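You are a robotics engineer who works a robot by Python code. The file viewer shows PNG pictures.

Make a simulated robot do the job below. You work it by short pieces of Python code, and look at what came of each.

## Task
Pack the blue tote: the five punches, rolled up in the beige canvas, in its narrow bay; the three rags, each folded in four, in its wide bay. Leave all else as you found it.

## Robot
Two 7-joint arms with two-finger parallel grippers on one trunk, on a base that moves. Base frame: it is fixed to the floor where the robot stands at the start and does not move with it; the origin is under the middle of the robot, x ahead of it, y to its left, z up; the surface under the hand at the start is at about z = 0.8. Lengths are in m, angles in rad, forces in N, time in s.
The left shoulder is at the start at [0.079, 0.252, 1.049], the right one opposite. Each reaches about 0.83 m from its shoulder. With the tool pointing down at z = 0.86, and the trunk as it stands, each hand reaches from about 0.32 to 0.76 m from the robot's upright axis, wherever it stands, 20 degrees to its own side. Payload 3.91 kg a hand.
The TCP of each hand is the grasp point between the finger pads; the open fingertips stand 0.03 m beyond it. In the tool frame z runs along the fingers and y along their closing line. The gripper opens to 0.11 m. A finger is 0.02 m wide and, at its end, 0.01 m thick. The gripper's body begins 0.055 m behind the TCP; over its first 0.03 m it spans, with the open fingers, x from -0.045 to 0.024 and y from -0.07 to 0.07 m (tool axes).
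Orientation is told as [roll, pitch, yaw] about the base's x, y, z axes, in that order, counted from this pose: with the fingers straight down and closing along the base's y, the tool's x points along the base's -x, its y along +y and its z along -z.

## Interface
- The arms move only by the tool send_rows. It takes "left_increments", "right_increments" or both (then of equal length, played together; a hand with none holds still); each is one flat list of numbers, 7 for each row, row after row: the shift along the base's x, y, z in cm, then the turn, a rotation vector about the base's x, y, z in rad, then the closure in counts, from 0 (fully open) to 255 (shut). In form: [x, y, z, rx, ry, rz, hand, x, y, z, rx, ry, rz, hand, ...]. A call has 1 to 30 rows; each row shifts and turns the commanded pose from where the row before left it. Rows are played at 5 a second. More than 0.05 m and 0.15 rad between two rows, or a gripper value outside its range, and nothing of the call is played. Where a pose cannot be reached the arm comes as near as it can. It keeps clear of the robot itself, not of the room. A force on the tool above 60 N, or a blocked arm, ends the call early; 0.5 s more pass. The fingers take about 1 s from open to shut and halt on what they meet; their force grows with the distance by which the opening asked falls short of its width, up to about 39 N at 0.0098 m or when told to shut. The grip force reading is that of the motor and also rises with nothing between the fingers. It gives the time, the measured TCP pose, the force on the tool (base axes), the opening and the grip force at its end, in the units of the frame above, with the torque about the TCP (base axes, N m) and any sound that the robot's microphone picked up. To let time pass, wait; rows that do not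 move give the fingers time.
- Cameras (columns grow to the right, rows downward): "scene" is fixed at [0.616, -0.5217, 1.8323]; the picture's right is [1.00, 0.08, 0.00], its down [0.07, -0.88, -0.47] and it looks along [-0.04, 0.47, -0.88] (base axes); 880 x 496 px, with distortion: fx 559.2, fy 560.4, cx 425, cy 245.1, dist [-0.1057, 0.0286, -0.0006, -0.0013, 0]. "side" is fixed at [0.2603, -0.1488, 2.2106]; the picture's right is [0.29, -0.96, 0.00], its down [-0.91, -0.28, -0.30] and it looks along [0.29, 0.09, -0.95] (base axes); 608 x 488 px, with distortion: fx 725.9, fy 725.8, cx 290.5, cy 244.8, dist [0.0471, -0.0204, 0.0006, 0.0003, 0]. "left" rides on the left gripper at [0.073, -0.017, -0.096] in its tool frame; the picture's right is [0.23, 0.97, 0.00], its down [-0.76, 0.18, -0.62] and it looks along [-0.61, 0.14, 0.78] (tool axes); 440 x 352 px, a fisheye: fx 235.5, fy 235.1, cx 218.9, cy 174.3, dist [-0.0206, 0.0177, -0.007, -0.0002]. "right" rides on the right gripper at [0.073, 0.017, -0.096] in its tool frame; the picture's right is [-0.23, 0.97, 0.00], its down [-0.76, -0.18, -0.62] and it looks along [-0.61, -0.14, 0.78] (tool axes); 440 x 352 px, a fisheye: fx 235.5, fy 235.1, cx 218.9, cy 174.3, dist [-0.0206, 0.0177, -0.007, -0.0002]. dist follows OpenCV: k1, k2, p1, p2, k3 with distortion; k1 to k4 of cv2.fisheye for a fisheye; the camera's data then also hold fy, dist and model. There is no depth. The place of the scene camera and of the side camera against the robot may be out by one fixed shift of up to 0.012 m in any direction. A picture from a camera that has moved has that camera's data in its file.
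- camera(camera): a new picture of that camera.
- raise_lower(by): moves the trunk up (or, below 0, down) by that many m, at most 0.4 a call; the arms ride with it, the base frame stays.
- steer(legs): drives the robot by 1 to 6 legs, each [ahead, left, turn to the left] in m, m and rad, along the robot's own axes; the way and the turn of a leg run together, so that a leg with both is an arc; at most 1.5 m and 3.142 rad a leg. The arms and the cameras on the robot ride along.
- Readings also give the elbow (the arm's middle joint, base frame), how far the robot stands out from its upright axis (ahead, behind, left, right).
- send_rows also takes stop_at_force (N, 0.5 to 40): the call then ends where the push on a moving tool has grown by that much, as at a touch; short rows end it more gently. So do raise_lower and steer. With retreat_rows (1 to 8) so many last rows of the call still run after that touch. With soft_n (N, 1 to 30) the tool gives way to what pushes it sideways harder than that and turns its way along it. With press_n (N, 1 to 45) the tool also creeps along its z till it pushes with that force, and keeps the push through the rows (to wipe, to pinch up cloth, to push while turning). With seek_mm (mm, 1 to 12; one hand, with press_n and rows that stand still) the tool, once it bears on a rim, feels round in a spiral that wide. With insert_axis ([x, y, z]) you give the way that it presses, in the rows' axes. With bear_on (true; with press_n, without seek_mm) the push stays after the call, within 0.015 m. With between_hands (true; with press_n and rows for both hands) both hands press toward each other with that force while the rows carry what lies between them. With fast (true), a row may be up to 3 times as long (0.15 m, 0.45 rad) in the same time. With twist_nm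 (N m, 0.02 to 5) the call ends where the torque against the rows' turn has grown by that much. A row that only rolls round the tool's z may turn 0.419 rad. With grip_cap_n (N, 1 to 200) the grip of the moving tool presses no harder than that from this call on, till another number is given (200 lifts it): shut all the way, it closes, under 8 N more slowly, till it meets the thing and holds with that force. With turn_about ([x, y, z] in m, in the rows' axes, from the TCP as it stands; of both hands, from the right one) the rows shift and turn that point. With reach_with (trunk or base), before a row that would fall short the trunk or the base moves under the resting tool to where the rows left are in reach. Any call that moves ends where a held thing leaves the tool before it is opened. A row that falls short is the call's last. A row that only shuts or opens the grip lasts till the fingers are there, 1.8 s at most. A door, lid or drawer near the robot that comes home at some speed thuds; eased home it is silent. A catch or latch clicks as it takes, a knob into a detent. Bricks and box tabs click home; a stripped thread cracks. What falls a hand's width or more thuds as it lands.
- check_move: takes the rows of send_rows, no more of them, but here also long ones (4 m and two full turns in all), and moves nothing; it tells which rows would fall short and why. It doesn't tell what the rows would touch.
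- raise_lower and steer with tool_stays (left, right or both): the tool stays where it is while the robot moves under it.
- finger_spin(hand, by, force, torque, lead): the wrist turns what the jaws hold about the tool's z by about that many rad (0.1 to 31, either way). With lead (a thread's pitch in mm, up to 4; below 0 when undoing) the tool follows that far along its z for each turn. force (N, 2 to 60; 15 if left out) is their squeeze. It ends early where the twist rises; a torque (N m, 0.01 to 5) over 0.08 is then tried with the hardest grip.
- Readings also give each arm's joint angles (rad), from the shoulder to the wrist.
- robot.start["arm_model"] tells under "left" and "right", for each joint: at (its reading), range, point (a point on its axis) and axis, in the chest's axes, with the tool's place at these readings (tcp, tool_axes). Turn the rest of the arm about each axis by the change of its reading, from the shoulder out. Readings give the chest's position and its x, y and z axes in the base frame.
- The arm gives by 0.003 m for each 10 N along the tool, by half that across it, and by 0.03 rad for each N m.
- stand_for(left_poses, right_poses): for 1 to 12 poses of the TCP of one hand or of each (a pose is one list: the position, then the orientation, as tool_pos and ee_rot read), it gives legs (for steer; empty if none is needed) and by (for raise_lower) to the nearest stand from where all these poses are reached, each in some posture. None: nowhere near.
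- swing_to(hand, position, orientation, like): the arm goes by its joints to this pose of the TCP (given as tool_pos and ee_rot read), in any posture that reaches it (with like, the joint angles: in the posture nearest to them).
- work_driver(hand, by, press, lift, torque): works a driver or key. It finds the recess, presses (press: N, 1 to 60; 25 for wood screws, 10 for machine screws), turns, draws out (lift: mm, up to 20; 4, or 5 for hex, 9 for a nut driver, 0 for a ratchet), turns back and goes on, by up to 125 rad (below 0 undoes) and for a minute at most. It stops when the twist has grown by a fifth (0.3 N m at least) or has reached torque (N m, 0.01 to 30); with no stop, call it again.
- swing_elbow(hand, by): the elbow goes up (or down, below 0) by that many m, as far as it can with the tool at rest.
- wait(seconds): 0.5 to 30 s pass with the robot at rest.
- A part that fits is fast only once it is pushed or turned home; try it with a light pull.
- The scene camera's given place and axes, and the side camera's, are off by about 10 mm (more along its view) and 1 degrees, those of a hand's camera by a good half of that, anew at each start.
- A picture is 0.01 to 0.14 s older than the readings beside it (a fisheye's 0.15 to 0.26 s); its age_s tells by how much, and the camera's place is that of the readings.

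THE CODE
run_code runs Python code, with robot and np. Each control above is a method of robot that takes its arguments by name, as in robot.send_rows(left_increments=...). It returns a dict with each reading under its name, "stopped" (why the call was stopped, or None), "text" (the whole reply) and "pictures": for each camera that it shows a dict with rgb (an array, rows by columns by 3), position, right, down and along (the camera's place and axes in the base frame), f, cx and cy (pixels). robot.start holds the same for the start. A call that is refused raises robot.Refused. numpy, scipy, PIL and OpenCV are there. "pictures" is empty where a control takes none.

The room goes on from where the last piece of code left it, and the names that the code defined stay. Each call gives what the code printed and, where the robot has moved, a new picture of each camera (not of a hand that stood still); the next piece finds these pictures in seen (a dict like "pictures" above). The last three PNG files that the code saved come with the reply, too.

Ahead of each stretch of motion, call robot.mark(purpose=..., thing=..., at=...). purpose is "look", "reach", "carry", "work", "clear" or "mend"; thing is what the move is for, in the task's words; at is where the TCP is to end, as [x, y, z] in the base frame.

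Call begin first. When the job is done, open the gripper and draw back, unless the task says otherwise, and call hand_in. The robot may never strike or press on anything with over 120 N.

Request:
begin()

```text
The code runs in /workdir/runs/start0.
time: 0.0
left_tool_pos: [0.491, 0.2016, 1.0999]
left_ee_rot: [0.003, 0.002, 0.011]
left_wrist_force: [0.0, 0.0, 0.0]
left_ft_torque: [0.0, 0.0, 0.0]
left_width: 0.11
left_grasp_force: 0.1
left_joint angles: [2.752, 0.672, -1.679, 1.642, -1.075, 1.808, -2.129]
left_elbow: [0.31, 0.4361, 1.2051]
right_tool_pos: [0.41, -0.6038, 1.0093]
right_ee_rot: [0.0, -0.009, -0.002]
right_wrist_force: [0.0, 0.0, 0.0]
right_ft_torque: [0.0, 0.0, 0.0]
right_width: 0.11
right_grasp_force: 0.1
right_joint angles: [2.424, 0.058, 1.407, 1.524, 1.307, 1.726, 1.52]
right_elbow: [0.396, -0.301, 1.144]
trunk travel left (down, up): [-0.311, 0.204]
robot x, y, heading: [-0.0011, 0.0024, 0.002]
stands out: [0.54, 0.31, 0.5, 0.67]
chest position: [0.0622, -0.0001, 1.0596]
chest axes: [[0.8383, 0.0, -0.5452], [0.0, 1.0, 0.0], [0.5452, 0.0, 0.8383]]
at 0 s; pictures: scene, right, left, side
```

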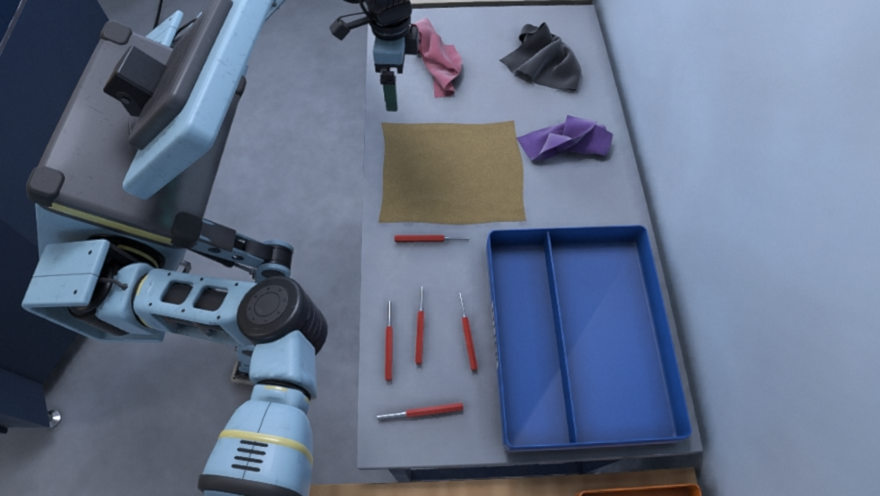

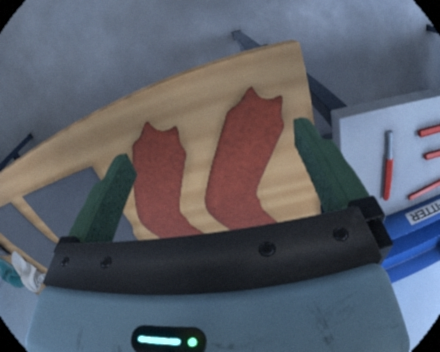

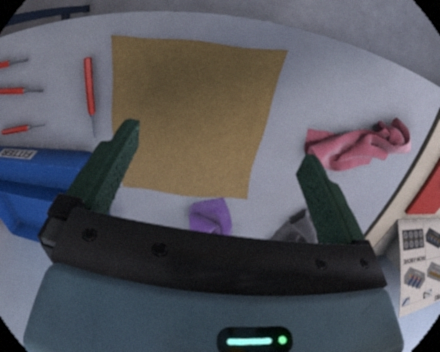

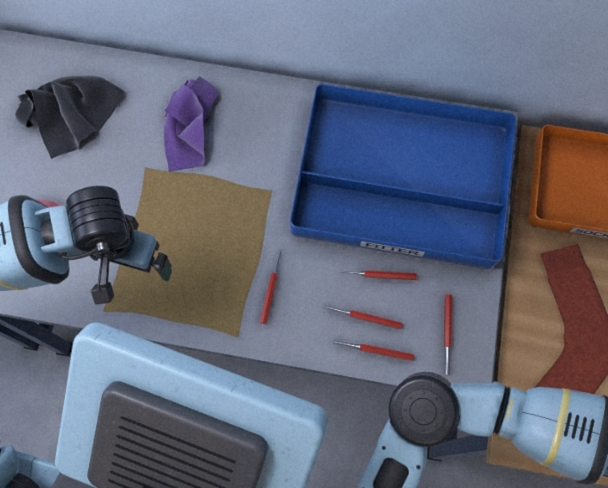

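```python
import numpy as np, cv2, json
from PIL import Image
print(robot.start.keys())
P=robot.start['pictures']
for k,v in P.items():
    print(k,{a:(b if a!='rgb' else b.shape) for a,b in v.items()})
print(robot.start['arm_model'])
print(robot.start['text'])
def save(img,name,s=2,box=None):
    if box is not None:
        img=img[box[1]:box[3],box[0]:box[2]]
    Image.fromarray(cv2.resize(img,None,fx=s,fy=s,interpolation=cv2.INTER_CUBIC)).save(name)
save(P['scene']['rgb'],'a.png',3,(340,0,720,496))
save(P['side']['rgb'],'b.png',2.5)
save(P['left']['rgb'],'c.png',3)
```

```text
dict_keys(['stopped', 'text', 'time', 'left_tool_pos', 'left_ee_rot', 'left_wrist_force', 'left_ft_torque', 'left_width', 'left_grasp_force', 'left_joint angles', 'left_elbow', 'right_tool_pos', 'right_ee_rot', 'right_wrist_force', 'right_ft_torque', 'right_width', 'right_grasp_force', 'right_joint angles', 'right_elbow', 'trunk travel left (down, up)', 'robot x, y, heading', 'stands out', 'chest position', 'chest axes', 'pictures', 'arm_model'])
scene {'position': array([ 0.616 , -0.5217,  1.8323]), 'right': array([0.9971, 0.0765, 0.    ]), 'down': array([ 0.0675, -0.8793, -0.4714]), 'along': array([-0.0361,  0.47  , -0.8819]), 'f': 559.2, 'cx': 425.0, 'cy': 245.1, 'fy': 560.4, 'dist': array([-0.1057,  0.0286, -0.0006, -0.0013,  0.    ]), 'model': 'radial', 'age_s': 0.106, 'rgb': (496, 880, 3)}
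right {'position': array([ 0.3368, -0.5867,  1.1037]), 'right': array([0.2284, 0.9735, 0.0026]), 'down': array([ 0.7552, -0.1789,  0.6307]), 'along': array([ 0.6145, -0.1421, -0.7761]), 'f': 235.5, 'cx': 218.9, 'cy': 174.3, 'fy': 235.1, 'dist': array([-0.0206,  0.0177, -0.007 , -0.0002]), 'model': 'fisheye', 'age_s': 0.191, 'rgb': (352, 440, 3)}
left {'position': array([0.4197, 0.1835, 1.1951]), 'right': array([-0.2372,  0.9715,  0.0038]), 'down': array([0.7608, 0.1834, 0.6226]), 'along': array([ 0.6041,  0.1506, -0.7826]), 'f': 235.5, 'cx': 218.9, 'cy': 174.3, 'fy': 235.1, 'dist': array([-0.0206,  0.0177, -0.007 , -0.0002]), 'model': 'fisheye', 'age_s': 0.238, 'rgb': (352, 440, 3)}
side {'position': array([ 0.2603, -0.1488,  2.2106]), 'right': array([ 0.2886, -0.9575,  0.    ]), 'down': array([-0.9131, -0.2752, -0.3008]), 'along': array([ 0.288 ,  0.0868, -0.9537]), 'f': 725.9, 'cx': 290.5, 'cy': 244.8, 'fy': 725.8, 'dist': array([ 0.0471, -0.0204,  0.0006,  0.0003,  0.    ]), 'model': 'radial', 'age_s': 0.093, 'rgb': (488, 608, 3)}
{'left': {'at': [2.75326, 0.67248, -1.67901, 1.64253, -1.07442, 1.80834, -2.1286], 'range': [[-1.15192, 2.96706], [-0.40143, 2.56563], [-2.56563, 2.56563], [0.03491, 2.51327], [-2.86234, 2.86234], [-2.00713, 2.00713], [-3.00197, 3.00197]], 'point': [[0.02, 0.182, 0.0], [0.02, 0.252, 0.0], [0.0496, 0.3142, 0.0723], [0.1286, 0.436, 0.2569], [0.1689, 0.3723, 0.3268], [0.2341, 0.2009, 0.4269], [0.264, 0.2011, 0.3807]], 'axis': [[0.0, -1.0, 0.0], [-0.9255, 0.0, 0.3787], [-0.2962, -0.623, -0.724], [0.8947, 0.0844, -0.4387], [-0.3123, 0.8204, -0.479], [0.707, 0.5375, 0.4596], [-0.5432, -0.0034, 0.8396]], 'slides': [False, False, False, False, False, False, False], 'tcp': [0.3374, 0.2016, 0.2674], 'tool_axes': [[-0.8395, -0.0098, -0.5432], [-0.01, 0.9999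, -0.0025], [0.5432, 0.0034, -0.8396]]}, 'right': {'at': [2.42479, 0.05725, 1.40761, 1.5235, 1.30743, 1.72578, 1.52018], 'range': [[-1.15192, 2.96706], [-0.40143, 2.56563], [-2.56563, 2.56563], [0.03491, 2.51327], [-2.86234, 2.86234], [-2.00713, 2.00713], [-3.00197, 3.00197]], 'point': [[0.02, -0.182, 0.0], [0.02, -0.252, 0.0], [0.0855, -0.2577, 0.0751], [0.2335, -0.3006, 0.2524], [0.2408, -0.3979, 0.2847], [0.2139, -0.604, 0.3055], [0.2444, -0.604, 0.2597]], 'axis': [[0.0, -1.0, 0.0], [0.7539, 0.0, -0.657], [0.656, -0.0572, 0.7526], [0.7377, -0.1622, -0.6553], [-0.1284, -0.9867, 0.0997], [0.832, -0.0525, 0.5523], [0.5531, 0.0003, -0.8331]], 'slides': [False, False, False, False, False, False, False], 'tcp': [0.319, -0.604, 0.1472], 'tool_axes': [[-0.8331, 0.0019, -0.5531], [0.0014, 1.0, 0.0013], [0.5531, 0.0003, -0.8331]]}}
time: 0.0
left_tool_pos: [0.491, 0.2016, 1.0999]
left_ee_rot: [0.003, 0.002, 0.011]
left_wrist_force: [0.0, 0.0, 0.0]
left_ft_torque: [0.0, 0.0, 0.0]
left_width: 0.11
left_grasp_force: 0.1
left_joint angles: [2.752, 0.672, -1.679, 1.642, -1.075, 1.808, -2.129]
left_elbow: [0.31, 0.4361, 1.2051]
right_tool_pos: [0.41, -0.6038, 1.0093]
right_ee_rot: [0.0, -0.009, -0.002]
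right_wrist_force: [0.0, 0.0, 0.0]
right_ft_torque: [0.0, 0.0, 0.0]
right_width: 0.11
right_grasp_force: 0.1
right_joint angles: [2.424, 0.058, 1.407, 1.524, 1.307, 1.726, 1.52]
right_elbow: [0.396, -0.301, 1.144]
trunk travel left (down, up): [-0.311, 0.204]
robot x, y, heading: [-0.0011, 0.0024, 0.002]
stands out: [0.54, 0.31, 0.5, 0.67]
chest position: [0.0622, -0.0001, 1.0596]
chest axes: [[0.8383, 0.0, -0.5452], [0.0, 1.0, 0.0], [0.5452, 0.0, 0.8383]]
at 0 s; pictures: a.png, b.png, c.png
```

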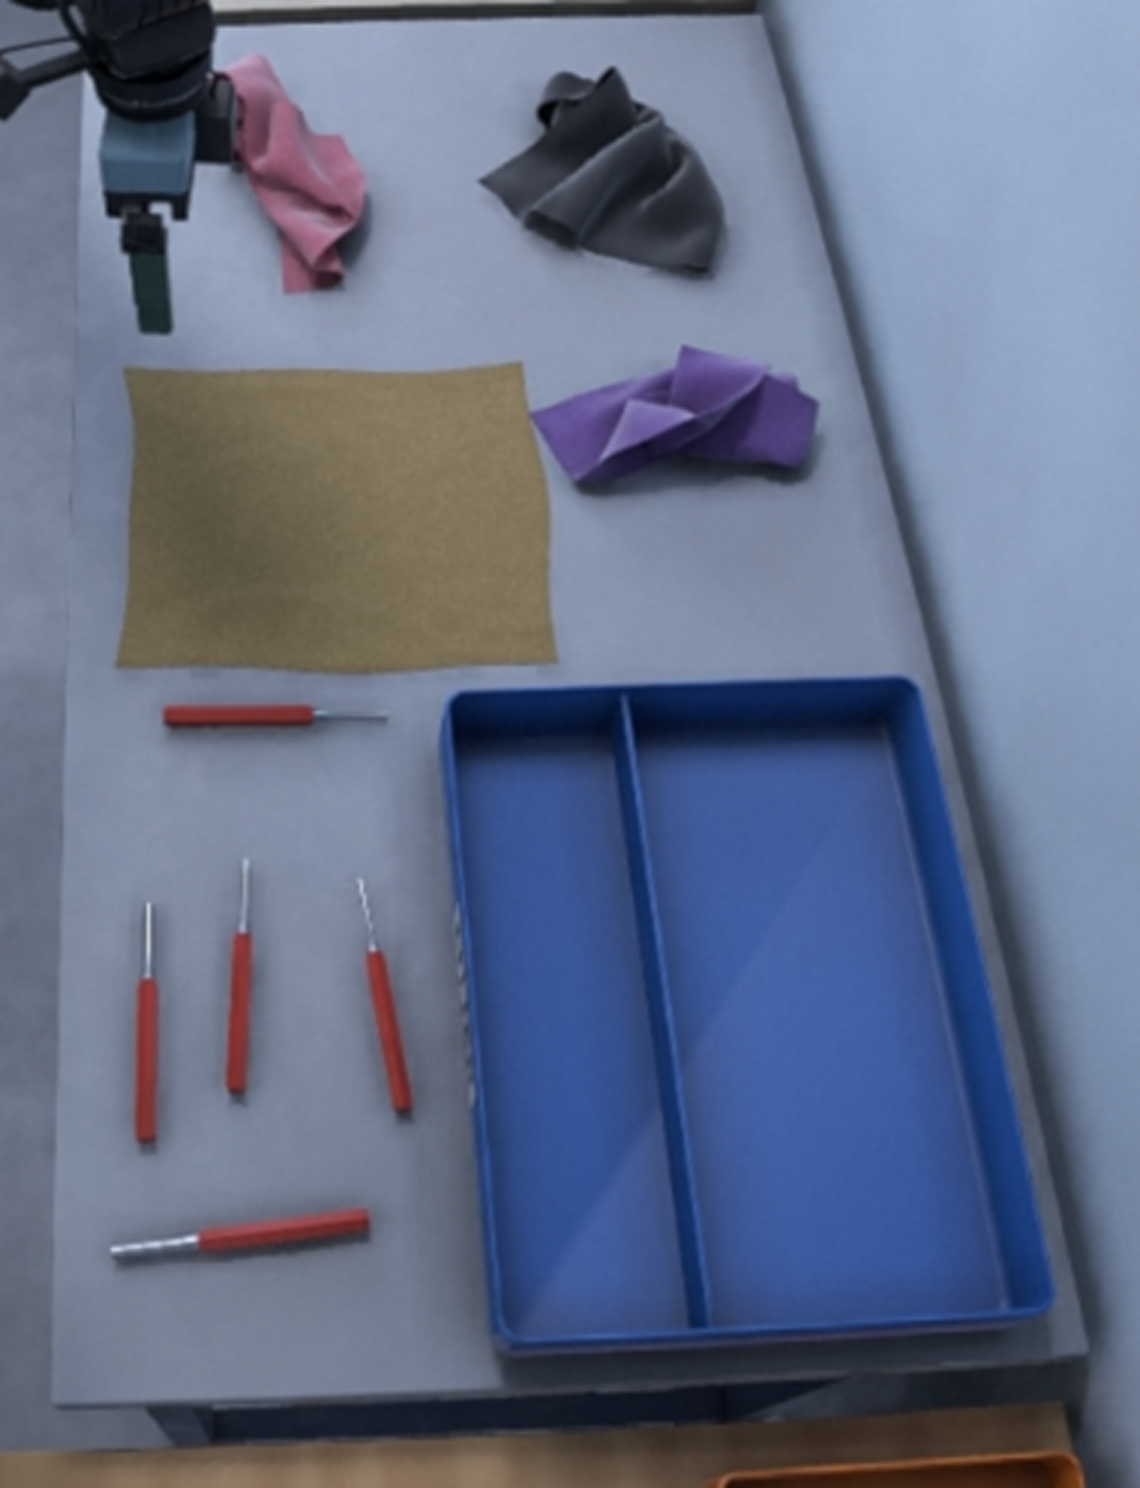

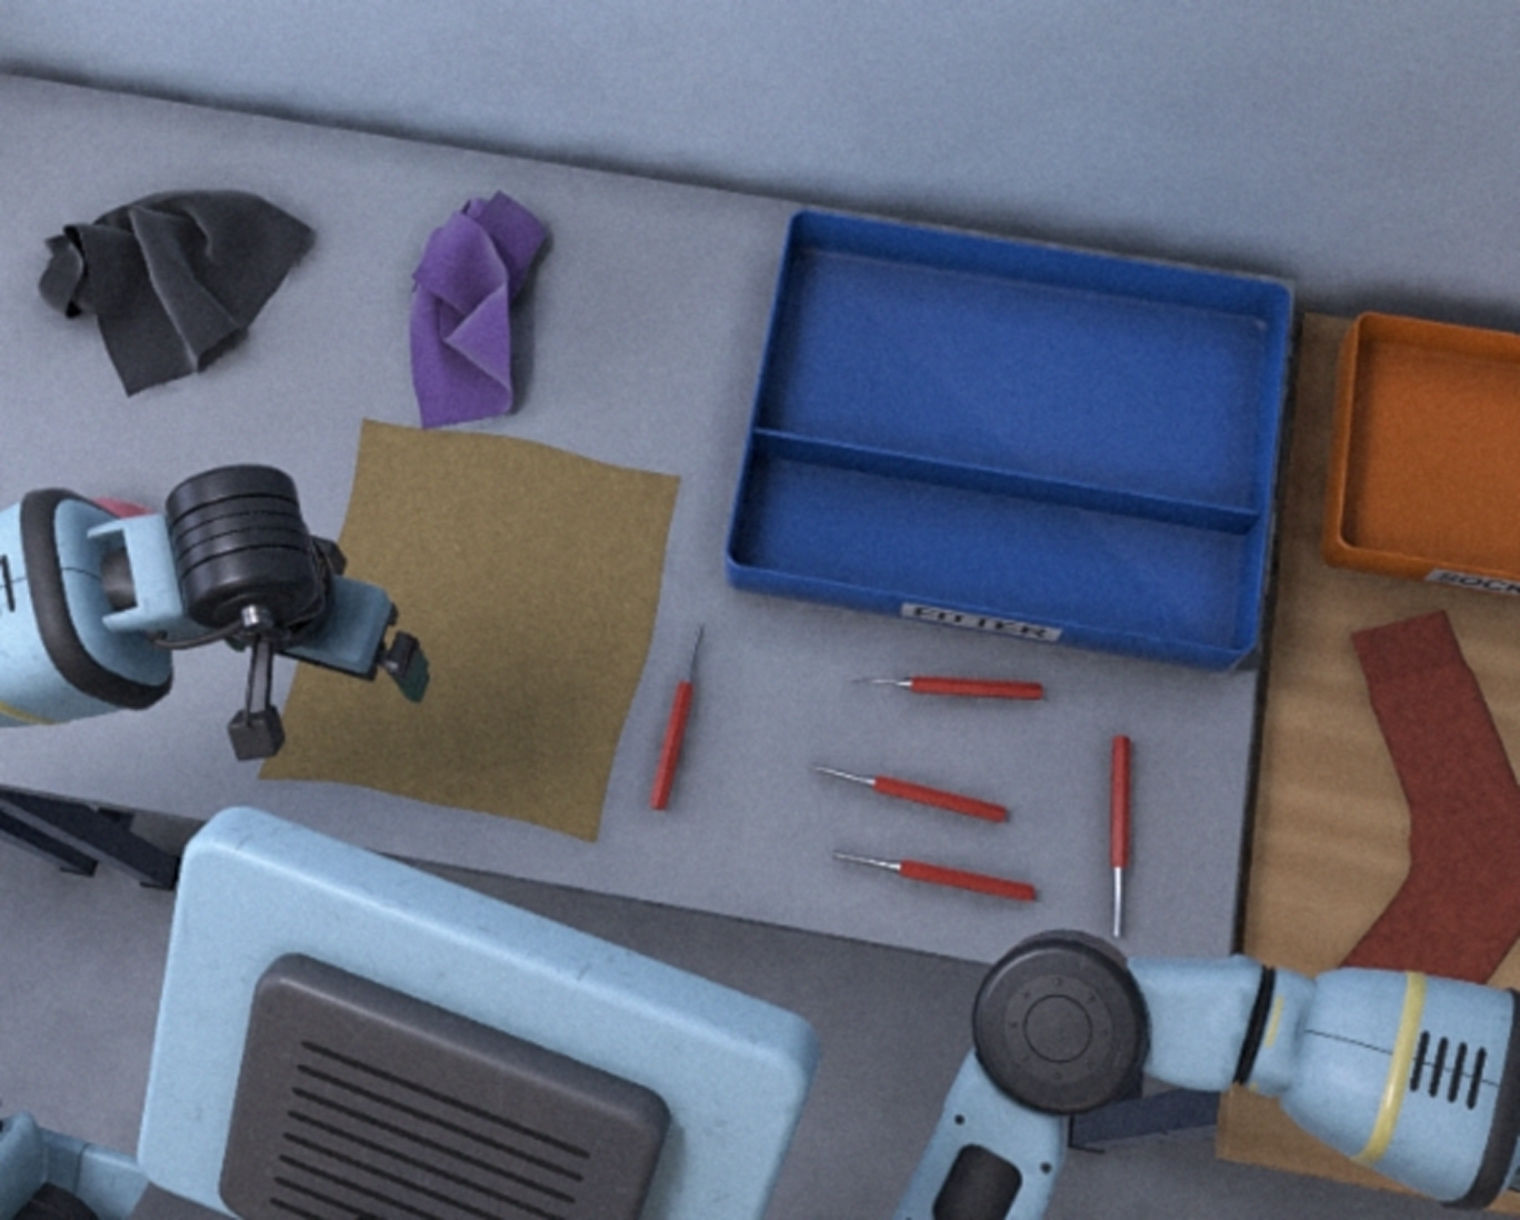

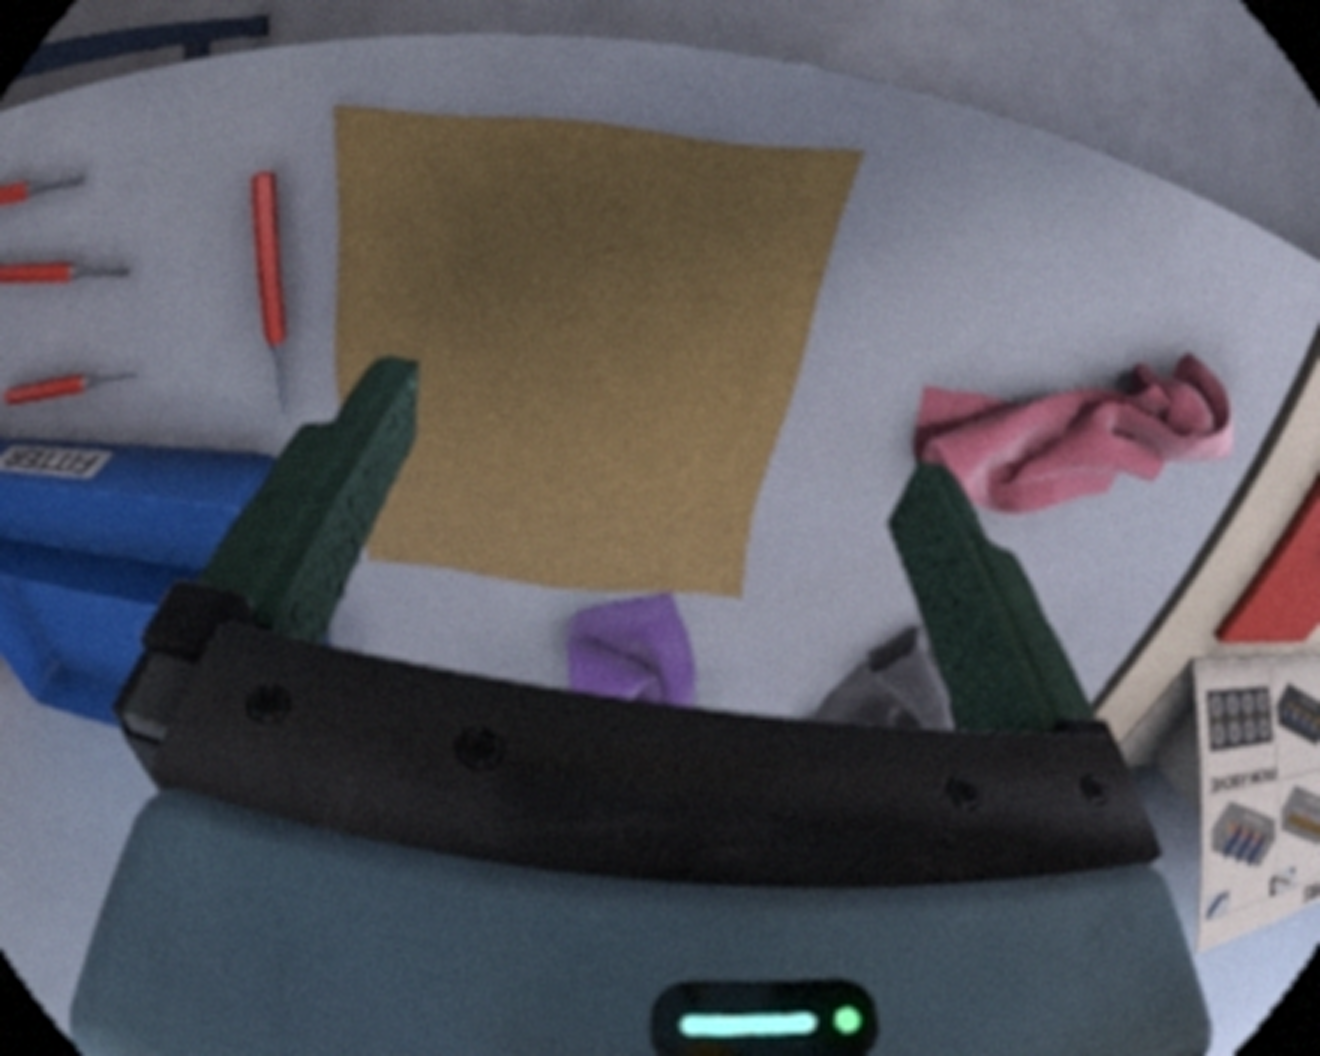

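```python
from scipy.spatial.transform import Rotation as Rot
def Kof(c): return np.array([[c['f'],0,c['cx']],[0,c['fy'],c['cy']],[0,0,1.]])
def Rof(c):
    R=np.array([c['right'],c['down'],c['along']],float)
    u,s,vt=np.linalg.svd(R); return u@vt
def ray(c,uv):
    p=np.array(uv,float).reshape(-1,1,2)
    if c['model']=='fisheye': n=cv2.fisheye.undistortPoints(p,Kof(c),np.array(c['dist'],float))
    else: n=cv2.undistortPointsIter(p,Kof(c),np.array(c['dist'],float),None,None,(3,100,1e-9))
    n=n.reshape(-1,2); d=np.c_[n,np.ones(len(n))]@Rof(c)
    d/=np.linalg.norm(d,axis=1)[:,None]
    return d if np.ndim(uv)>1 else d[0]
def onz(c,uv,z):
    d=ray(c,uv); o=np.array(c['position'])
    if d.ndim==1: return o+d*(z-o[2])/d[2]
    return o+d*((z-o[2])/d[:,2])[:,None]
def proj(c,X):
    X=np.array(X,float); one=X.ndim==1
    Y=(X.reshape(-1,3)-c['position'])@Rof(c).T
    if c['model']=='fisheye':
        r=np.hypot(Y[:,0],Y[:,1])+1e-12; th=np.arctan2(r,Y[:,2]); k=c['dist']
        td=th*(1+k[0]*th**2+k[1]*th**4+k[2]*th**6+k[3]*th**8)
        uv=np.c_[c['f']*td*Y[:,0]/r+c['cx'],c['fy']*td*Y[:,1]/r+c['cy']]
    else:
        x=Y[:,0]/Y[:,2];y=Y[:,1]/Y[:,2];k1,k2,p1,p2,k3=c['dist'];r2=x*x+y*y
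        f=1+k1*r2+k2*r2*r2+k3*r2**3
        uv=np.c_[c['f']*(x*f+2*p1*x*y+p2*(r2+2*x*x))+c['cx'],c['fy']*(y*f+p1*(r2+2*y*y)+2*p2*x*y)+c['cy']]
    return uv[0] if one else uv
def tri(obs):
    A=np.zeros((3,3));b=np.zeros(3)
    for c,uv in obs:
        d=ray(c,uv);M=np.eye(3)-np.outer(d,d);A+=M;b+=M@c['position']
    X=np.linalg.solve(A,b)
    return X,[np.round(proj(c,X)-uv,1) for c,uv in obs]
np.set_printoptions(precision=4,suppress=True,linewidth=160)
S=lambda x,y:(340+(x+.5)/3-.5,(y+.5)/3-.5)
D=lambda x,y:((x+.5)/2.5-.5,(y+.5)/2.5-.5)
L=lambda x,y:((x+.5)/3-.5,(y+.5)/3-.5)
pts={'cv_nl':(S(124,367),D(259,778),L(863,152)),
'cv_nr':(S(117,666),D(597,842),L(334,106)),
'cv_fl':(S(522,362),D(364,419),L(742,597)),
'cv_fr':(S(557,661),D(680,477),L(369,558)),
'p1_butt':(S(165,716),D(659,808),L(263,173)),
'p1_sh':(S(313,715),D(685,684),L(275,344)),
'p3_sh':(S(242,933),D(876,784),L(72,272)),
'p3_tip':(S(246,859),D(814,767),L(129,271)),
'p2_tip':(S(149,902),D(835,854),L(84,179)),
'p4_sh':(S(375,951),D(911,684),L(84,383)),
}
for k,(a,b,c) in pts.items():
    print(k,tri([(P['scene'],a),(P['side'],b)])[0],tri([(P['scene'],a),(P['left'],c)])[0],tri([(P['scene'],a),(P['side'],b),(P['left'],c)]))
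    print('     z=.8',onz(P['scene'],a,.8),onz(P['side'],b,.8),onz(P['left'],c,.8))
```

```text
cv_nl [0.448  0.275  0.8811] [0.4465 0.291  0.866 ] (array([0.4444, 0.281 , 0.8738]), [array([-5.7,  2.6]), array([-4. , -4.3]), array([-3.8,  3.8])])
     z=.8 [0.4438 0.3517 0.8   ] [0.4486 0.294  0.8   ] [0.4414 0.3076 0.8   ]
cv_nr [0.4734 0.0186 0.8883] [0.4728 0.0398 0.8618] (array([0.4716, 0.0308, 0.8579]), [array([-4.2,  5.4]), array([-7. , -4.2]), array([-3.7,  2.8])])
     z=.8 [0.4705 0.0775 0.8   ] [0.4767 0.0227 0.8   ] [0.475  0.0111 0.8   ]
cv_fl [0.7387 0.2954 0.8915] [0.7492 0.3322 0.8443] (array([0.7446, 0.3188, 0.8522]), [array([-3.5,  5.8]), array([-6.6, -2.5]), array([-2.6,  3.7])])
     z=.8 [0.76   0.3822 0.8   ] [0.7619 0.3215 0.8   ] [0.7807 0.3415 0.8   ]
cv_fr [0.7608 0.0414 0.8975] [0.7699 0.0672 0.8518] (array([0.7703, 0.0587, 0.8517]), [array([-2.8,  6.5]), array([-6.8, -2.4]), array([-2.,  3.])])
     z=.8 [0.7846 0.106  0.8   ] [0.7887 0.0514 0.8   ] [0.8118 0.0457 0.8   ]
p1_butt [ 0.5093 -0.0183  0.8932] [0.5094 0.003  0.8633] (array([ 0.5088, -0.0064,  0.8599]), [array([-3.8,  5.8]), array([-7. , -3.9]), array([-3.2,  2.7])])
     z=.8 [0.5088 0.0397 0.8   ] [ 0.5164 -0.0157  0.8   ] [ 0.5192 -0.0335  0.8   ]
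p1_sh [ 0.6042 -0.0098  0.894 ] [0.6076 0.0108 0.8621] (array([0.6072, 0.0024, 0.86  ]), [array([-3.1,  5.5]), array([-6.3, -3.7]), array([-2.6,  1.8])])
     z=.8 [0.6124 0.0484 0.8   ] [ 0.6189 -0.0054  0.8   ] [ 0.6358 -0.0236  0.8   ]
p3_sh [ 0.5704 -0.1661  0.9044] [ 0.5739 -0.1444  0.8626] (array([ 0.5738, -0.1564,  0.8599]), [array([-3. ,  7.3]), array([-8.1, -4.1]), array([-2.7,  1.4])])
     z=.8 [ 0.5758 -0.1182  0.8   ] [ 0.5843 -0.1742  0.8   ] [ 0.5975 -0.2074  0.8   ]
p3_tip [ 0.569  -0.1193  0.9066] [ 0.5717 -0.0944  0.8615] (array([ 0.5722, -0.1068,  0.8587]), [array([-3. ,  7.5]), array([-8.7, -3.8]), array([-3.2,  2.1])])
     z=.8 [ 0.5742 -0.0651  0.8   ] [ 0.5833 -0.1235  0.8   ] [ 0.5934 -0.1473  0.8   ]
p2_tip [ 0.5128 -0.1506  0.9026] [ 0.5142 -0.1275  0.8619] (array([ 0.5137, -0.1403,  0.8586]), [array([-3.3,  7.4]), array([-8.6, -4.3]), array([-3.1,  1.8])])
     z=.8 [ 0.5125 -0.101   0.8   ] [ 0.5214 -0.1582  0.8   ] [ 0.5263 -0.1868  0.8   ]
p4_sh [ 0.6497 -0.1719  0.9075] [ 0.6559 -0.1505  0.8614] (array([ 0.6565, -0.1619,  0.8595]), [array([-2.7,  7.4]), array([-7.9, -3.5]), array([-2.3,  1.7])])
     z=.8 [ 0.6637 -0.1242  0.8   ] [ 0.6715 -0.1795  0.8   ] [ 0.6926 -0.2133  0.8   ]
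at 0 s; pictures: none, as the robot has not moved
```

```python
def Rtool(rpy): return Rot.from_euler('xyz',rpy).as_matrix()@np.diag([-1.,1,-1])
st=robot.start
for h in ['left','right']:
    R=Rtool(st[h+'_ee_rot']);p=np.array(st[h+'_tool_pos'])
    for s in (-1,1):
        X=p+R@np.array([0,s*0.06,0.03])
        print(h,s,X,proj(P['scene'],X),proj(P['side'],X),proj(P[h],X))
save(P['right']['rgb'],'a.png',3)
save(P['scene']['rgb'],'b.png',8,(320,0,480,130))
save(P['side']['rgb'],'c.png',8,(50,170,200,320))
```

```text
left -1 [0.4916 0.1417 1.0697] [383.7652 114.2219] [160.2561 276.8673] [125.0292 124.3008]
left 1 [0.4903 0.2617 1.0701] [390.2947  65.7033] [ 90.5255 257.1364] [305.2853 159.9094]
right -1 [ 0.4101 -0.6638  0.9793] [259.9592 636.5034] [626.9828 480.2961] [132.8062 160.7082]
right 1 [ 0.4104 -0.5438  0.9793] [275.9239 539.1011] [551.6155 456.7076] [312.7214 125.1689]
at 0 s; pictures: a.png, b.png, c.png
```

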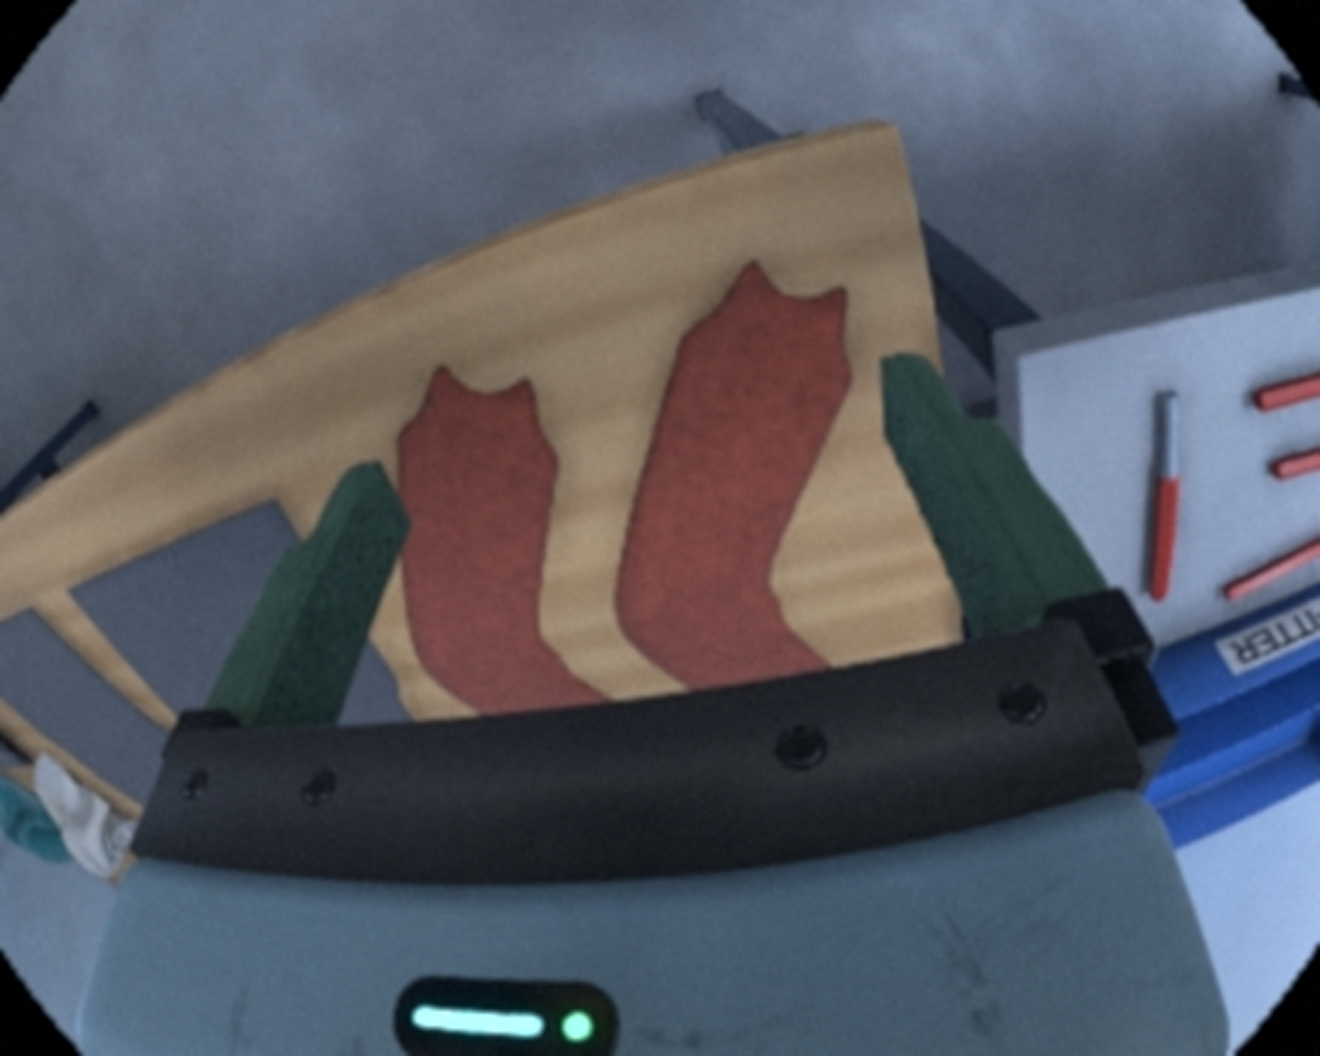

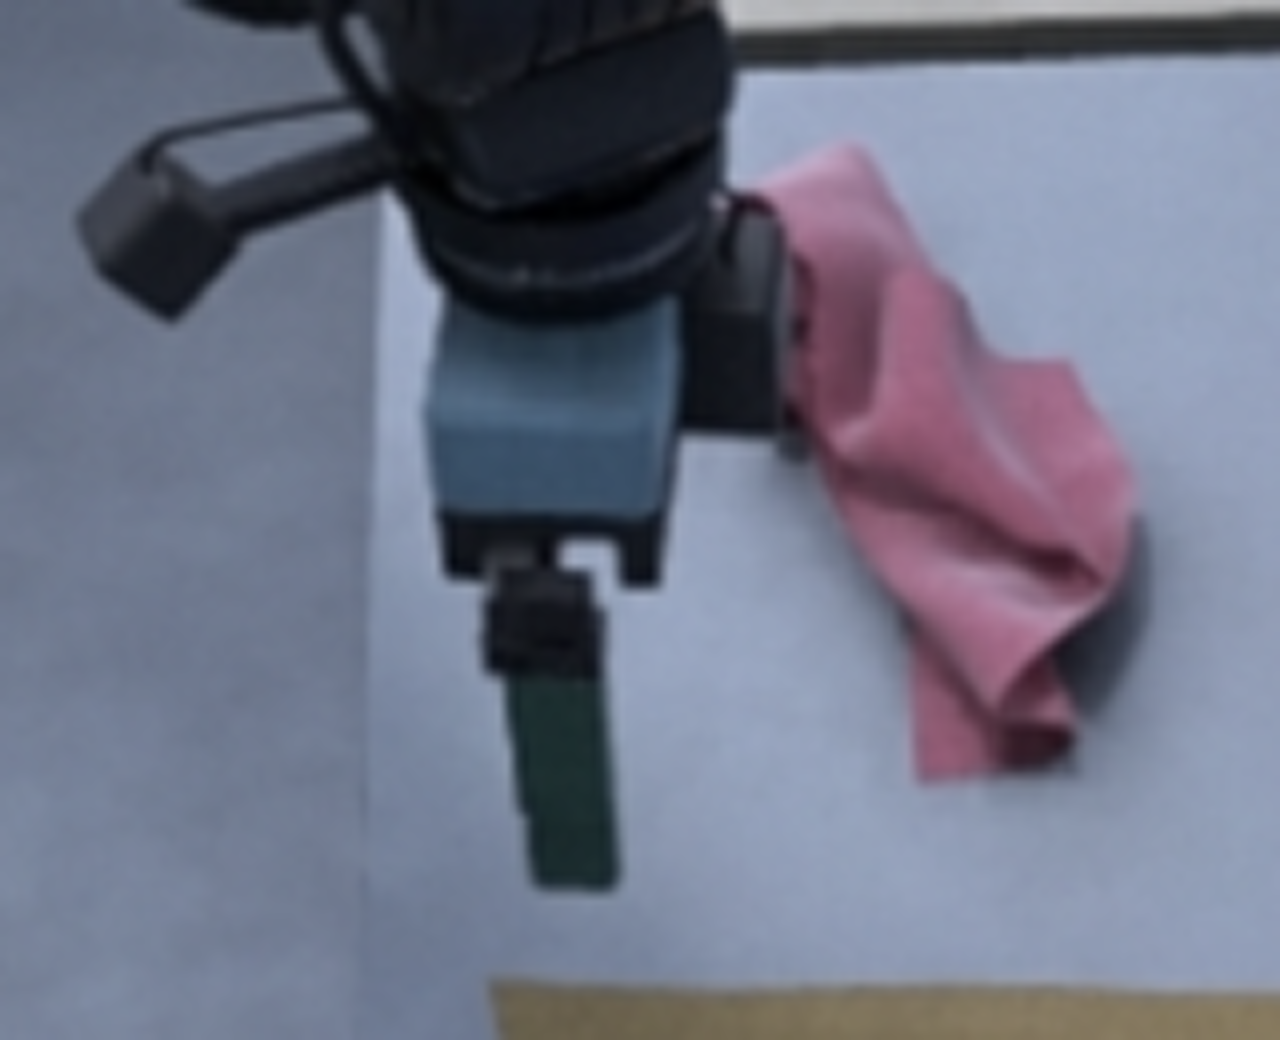

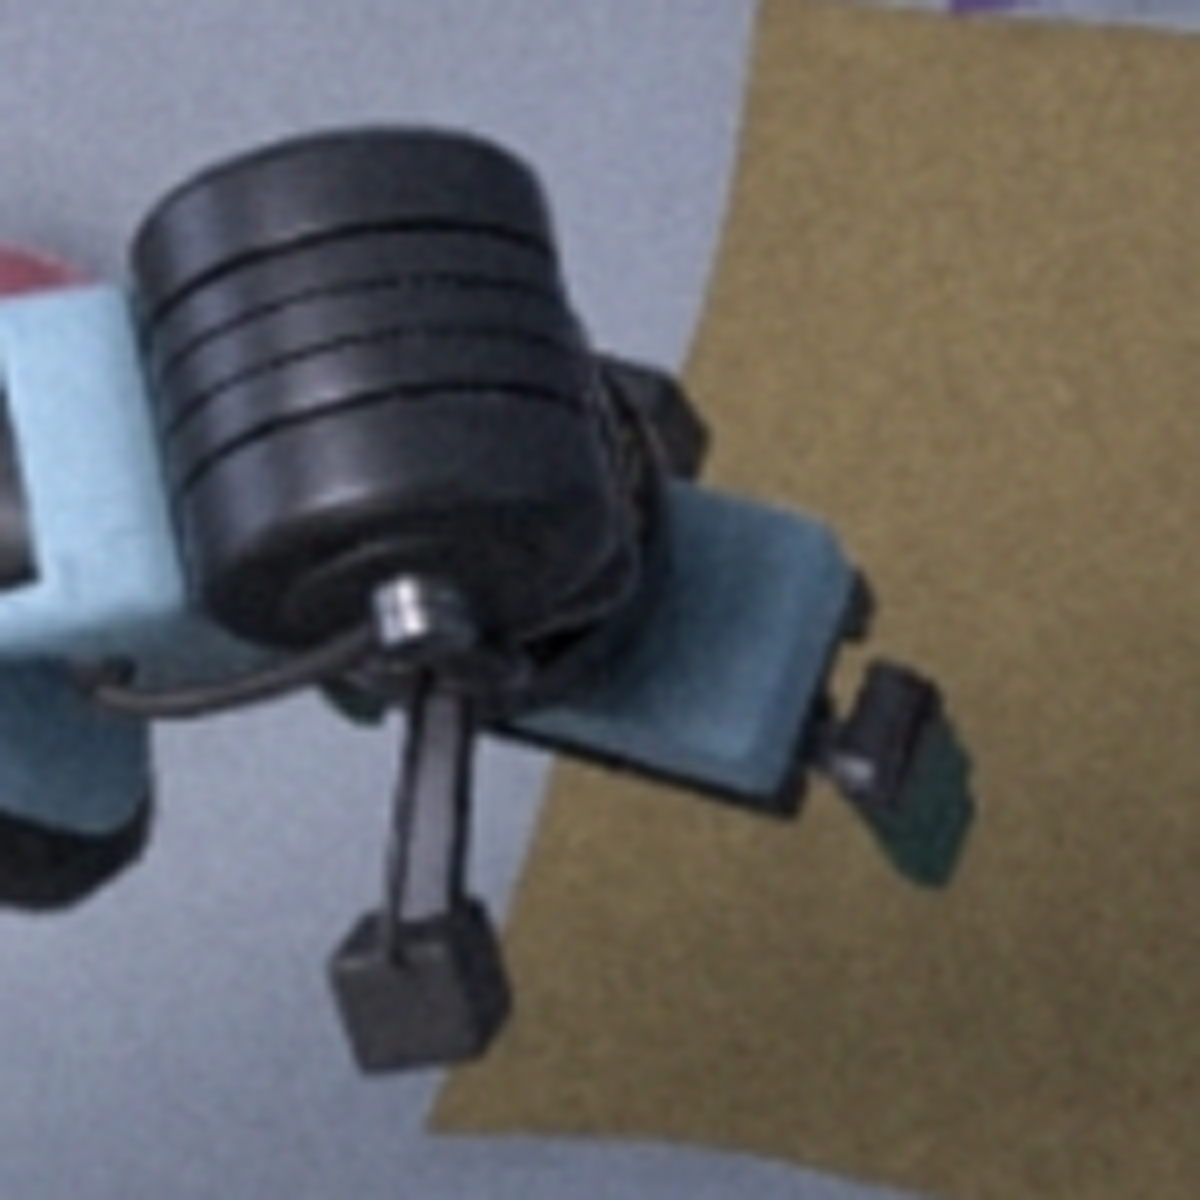

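```python
from scipy.optimize import least_squares
CORR={k:np.zeros(6) for k in ['scene','side','left','right']}
def fix(name,c,cr=None):
    cr=CORR[name] if cr is None else cr
    R=Rof(c); d=dict(c)
    d['position']=np.array(c['position'])+cr[:3]@R
    R2=Rot.from_rotvec(cr[3:]).as_matrix()@R
    d['right'],d['down'],d['along']=R2
    return d
P0=P
# shared points: name -> (height over bench or None, [(camname,cam,uv)])
OBS={}
def addobs(k,h,*o): OBS.setdefault(k,[h,[]])[1].extend(o)
for k,(a,b,c) in pts.items():
    addobs(k,0.001 if k.startswith('cv') else 0.006,('scene',P['scene'],a),('side',P['side'],b),('left',P['left'],c))
addobs('p5_tip',0.006,('scene',P['scene'],S(111,1253)),('side',P['side'],D(1117,936)),('right',P['right'],L(1167,393)))
addobs('p5_sh',0.006,('scene',P['scene'],S(199,1242)),('side',P['side'],D(1119,868)),('right',P['right'],L(1167,479)))
addobs('p5_butt',0.006,('scene',P['scene'],S(369,1220)),('side',P['side'],D(1122,736)),('right',P['right'],L(1158,600)))
addobs('p2_butt',0.006,('scene',P['scene'],S(146,1140)),('side',P['side'],D(1035,893)),('right',P['right'],L(1259,399)))
addobs('p3_butt',0.006,('scene',P['scene'],S(236,1091)),('side',P['side'],D(1007,815)),('right',P['right'],L(1275,468)))
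addobs('p4_butt',0.006,('scene',P['scene'],S(403,1110)),('side',P['side'],D(1043,692)),('right',P['right'],L(1228,592)),('left',P['left'],L(8,397)))
addobs('tab_nr',0.0,('scene',P['scene'],S(52,1404)),('right',P['right'],L(1018,355)))
addobs('p2_sh',0.006,('scene',P['scene'],S(148,979)),('side',P['side'],D(901,868)),('left',P['left'],L(27,191)))
addobs('grey_c',0.002,('scene',P['scene'],S(479,181)),('side',P['side'],D(128,397)))
addobs('pink_c',0.002,('scene',P['scene'],S(284,293)),('left',P['left'],L(924,386)))
KNOWN=[]
def tp(st,h,v): return np.array(st[h+'_tool_pos'])+Rtool(st[h+'_ee_rot'])@np.array(v)
KNOWN+=[('scene',P['scene'],tp(st,'left',[0,-.065,.03]),(391.7,110.8),1.5),('side',P['side'],tp(st,'left',[0,-.065,.03]),(169.2,274.3),1.5)]
for h,uvs in (('left',[(417,397),(904,492)]),('right',[(394,491),(882,393)])):
    for s,uv in zip((-1,1),uvs): KNOWN.append((h,P[h],tp(st,h,[0,s*.055,.03]),L(*uv),2.))
ZT=0.85; ZPRIOR=(0.85,0.05)
def ba():
    global ZT,PT
    names=list(CORR); ks=list(OBS)
    x0=np.r_[np.concatenate([CORR[n] for n in names]),ZT,np.concatenate([tri([(fix(n,c),uv) for n,c,uv in OBS[k][1]])[0] for k in ks])]
    def res(x):
        cr={n:x[6*i:6*i+6] for i,n in enumerate(names)}; r=[]
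        for n in names:
            s=(np.array([.01,.01,.015,.012,.012,.012]) if n in('scene','side') else np.array([.004,.004,.005,.007,.007,.007]))
            r+=list(cr[n]/s)
        r.append((x[24]-ZPRIOR[0])/ZPRIOR[1])
        for j,k in enumerate(ks):
            X=x[25+3*j:28+3*j]
            if OBS[k][0] is not None: r.append((X[2]-x[24]-OBS[k][0])/0.001)
            for n,c,uv in OBS[k][1]: r+=list((proj(fix(n,c,cr[n]),X)-uv)/(0.6 if n in('scene','side') else 1.0))
        for n,c,X,uv,s in KNOWN: r+=list((proj(fix(n,c,cr[n]),X)-uv)/s)
        return np.array(r)
    o=least_squares(res,x0,loss='soft_l1')
    for i,n in enumerate(names): CORR[n]=o.x[6*i:6*i+6]
    ZT=o.x[24]; PT={k:o.x[25+3*j:28+3*j] for j,k in enumerate(ks)}
    cov=np.linalg.inv(o.jac.T@o.jac)
    print('cost',o.cost,len(o.fun),'ZT',ZT,'+-',cov[24,24]**.5,'pt sd',np.sqrt(np.diag(cov))[25:28]); print(CORR)
ba()
for k in PT: print(k,PT[k],[np.round(proj(fix(n,c),PT[k])-uv,1) for n,c,uv in OBS[k][1]])
for n,c,X,uv,s in KNOWN: print(n,proj(fix(n,c),X)-uv)
def ortho(name,c,xr,yr,z=None,res=0.001,grid=0.05,fn=None,marks=()):
    z=ZT if z is None else z
    xs=np.arange(xr[1],xr[0],-res); ys=np.arange(yr[1],yr[0],-res)
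    YY,XX=np.meshgrid(ys,xs)
    uv=proj(fix(name,c),np.c_[XX.ravel(),YY.ravel(),np.full(XX.size,z)]).reshape(*XX.shape,2).astype(np.float32)
    im=cv2.remap(c['rgb'],uv[...,0],uv[...,1],cv2.INTER_CUBIC)
    if grid:
        ov=im.copy()
        for x in np.arange(np.ceil(xr[0]/grid)*grid,xr[1],grid):
            v=int(round((xr[1]-x)/res)); cv2.line(ov,(0,v),(im.shape[1],v),(255,255,255),1)
        for y in np.arange(np.ceil(yr[0]/grid)*grid,yr[1],grid):
            u=int(round((yr[1]-y)/res)); cv2.line(ov,(u,0),(u,im.shape[0]),(255,255,255),1)
        im=cv2.addWeighted(im,.8,ov,.2,0)
        for x in np.arange(np.ceil(xr[0]/grid)*grid,xr[1],grid): cv2.putText(im,'%.2f'%x,(0,int(round((xr[1]-x)/res))-2),0,.42,(255,255,0),1)
        for y in np.arange(np.ceil(yr[0]/grid)*grid,yr[1],grid): cv2.putText(im,'%.2f'%y,(int(round((yr[1]-y)/res))+1,12),0,.42,(255,255,0),1)
    for m in marks: cv2.drawMarker(im,(int((yr[1]-m[1])/res),int((xr[1]-m[0])/res)),(0,255,0),0,10,1)
    if fn: Image.fromarray(im).save(fn)
    return im
ortho('scene',P['scene'],(0.35,1.1),(-0.5,0.8),fn='a.png')
ortho('side',P['side'],(0.35,1.1),(-0.5,0.8),fn='b.png')
ortho('left',P['left'],(0.35,1.1),(-0.5,0.8),fn='c.png');
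```

```text
cost 20.717749190403293 173 ZT 0.8467322530602557 +- 0.00283720548048364 pt sd [0.002  0.0024 0.003 ]
{'scene': array([ 0.0023,  0.0076, -0.0215,  0.0104,  0.0151,  0.004 ]), 'side': array([-0.005 ,  0.0022, -0.0034,  0.0004,  0.0044,  0.0025]), 'left': array([-0.0017, -0.0032, -0.0056,  0.0011,  0.0076, -0.0052]), 'right': array([ 0.0069, -0.0019, -0.0014, -0.0056, -0.0007,  0.0059])}
cv_nl [0.4348 0.289  0.8477] [array([ 0.1, -0.2]), array([0.1, 0.1]), array([-0.1, -0.2])]
cv_nr [0.4627 0.0264 0.8478] [array([0., 0.]), array([-0. ,  0.1]), array([-0. ,  0.1])]
cv_fl [0.7378 0.3171 0.8477] [array([-0. ,  0.2]), array([-0.2,  0.1]), array([-0.1,  0.7])]
cv_fr [0.7645 0.0549 0.8477] [array([-0.1,  0. ]), array([0.1, 0.2]), array([0.4, 1. ])]
p1_butt [ 0.5005 -0.0114  0.8525] [array([-0. , -0.3]), array([0.1, 0.1]), array([-0.3,  0.1])]
p1_sh [ 0.5999 -0.0023  0.8527] [array([ 0.1, -0.5]), array([ 0.7, -0.1]), array([ 0.4, -1.1])]
p3_sh [ 0.5665 -0.1633  0.853 ] [array([0. , 0.3]), array([-0.3, -0.1]), array([ 0.1, -0.4])]
p3_tip [ 0.5647 -0.113   0.8528] [array([0.1, 0.5]), array([-1.1,  0. ]), array([-0.7,  0.2])]
p2_tip [ 0.5055 -0.1474  0.8527] [array([0. , 0.4]), array([-0.7, -0.1]), array([-0.8,  0.1])]
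p4_sh [ 0.6506 -0.1684  0.8529] [array([-0.1,  0.3]), array([-0.1, -0.1]), array([0.4, 0. ])]
p5_tip [ 0.5086 -0.3664  0.8524] [array([ 0.1, -0.3]), array([0.7, 0.1]), array([ 0.8, -0.1])]
p5_sh [ 0.5589 -0.3558  0.8527] [array([-0. , -0.2]), array([ 0.6, -0.3]), array([ 0.4, -1.9])]
p5_butt [ 0.6575 -0.3347  0.8529] [array([ 0.4, -0.3]), array([0.4, 0.2]), array([ 0.1, -1.4])]
p2_butt [ 0.5211 -0.299   0.8529] [array([-0.1,  0.1]), array([-0.3,  0. ]), array([-0.6,  0.3])]
p3_butt [ 0.5722 -0.2647  0.8528] [array([0.1, 0.2]), array([-0.2,  0.1]), array([0.1, 0.1])]
p4_butt [ 0.6738 -0.2677  0.8528] [array([ 0.2, -0.1]), array([-0.1,  0.1]), array([-0.3, -0.1]), array([-0.5, -0.2])]
tab_nr [ 0.4839 -0.4529  0.8464] [array([-0.5, -0.2]), array([-0.2,  2.2])]
p2_sh [ 0.5106 -0.1987  0.8531] [array([-0.1,  0.3]), array([-0.1, -0.3]), array([ 0.8, -0.6])]
grey_c [0.7004 0.5066 0.8486] [array([-0.3, -0.1]), array([ 0.1, -0.2])]
pink_c [0.5506 0.3712 0.8487] [array([-0.1,  0. ]), array([-0. ,  0.2])]
scene [ 0.2673 -1.9707]
side [0.6747 1.3336]
left [0.5517 0.184 ]
left [-0.6159 -0.7633]
right [-0.7093 -0.2883]
right [0.7903 0.3443]
at 0 s; pictures: a.png, b.png, c.png
```

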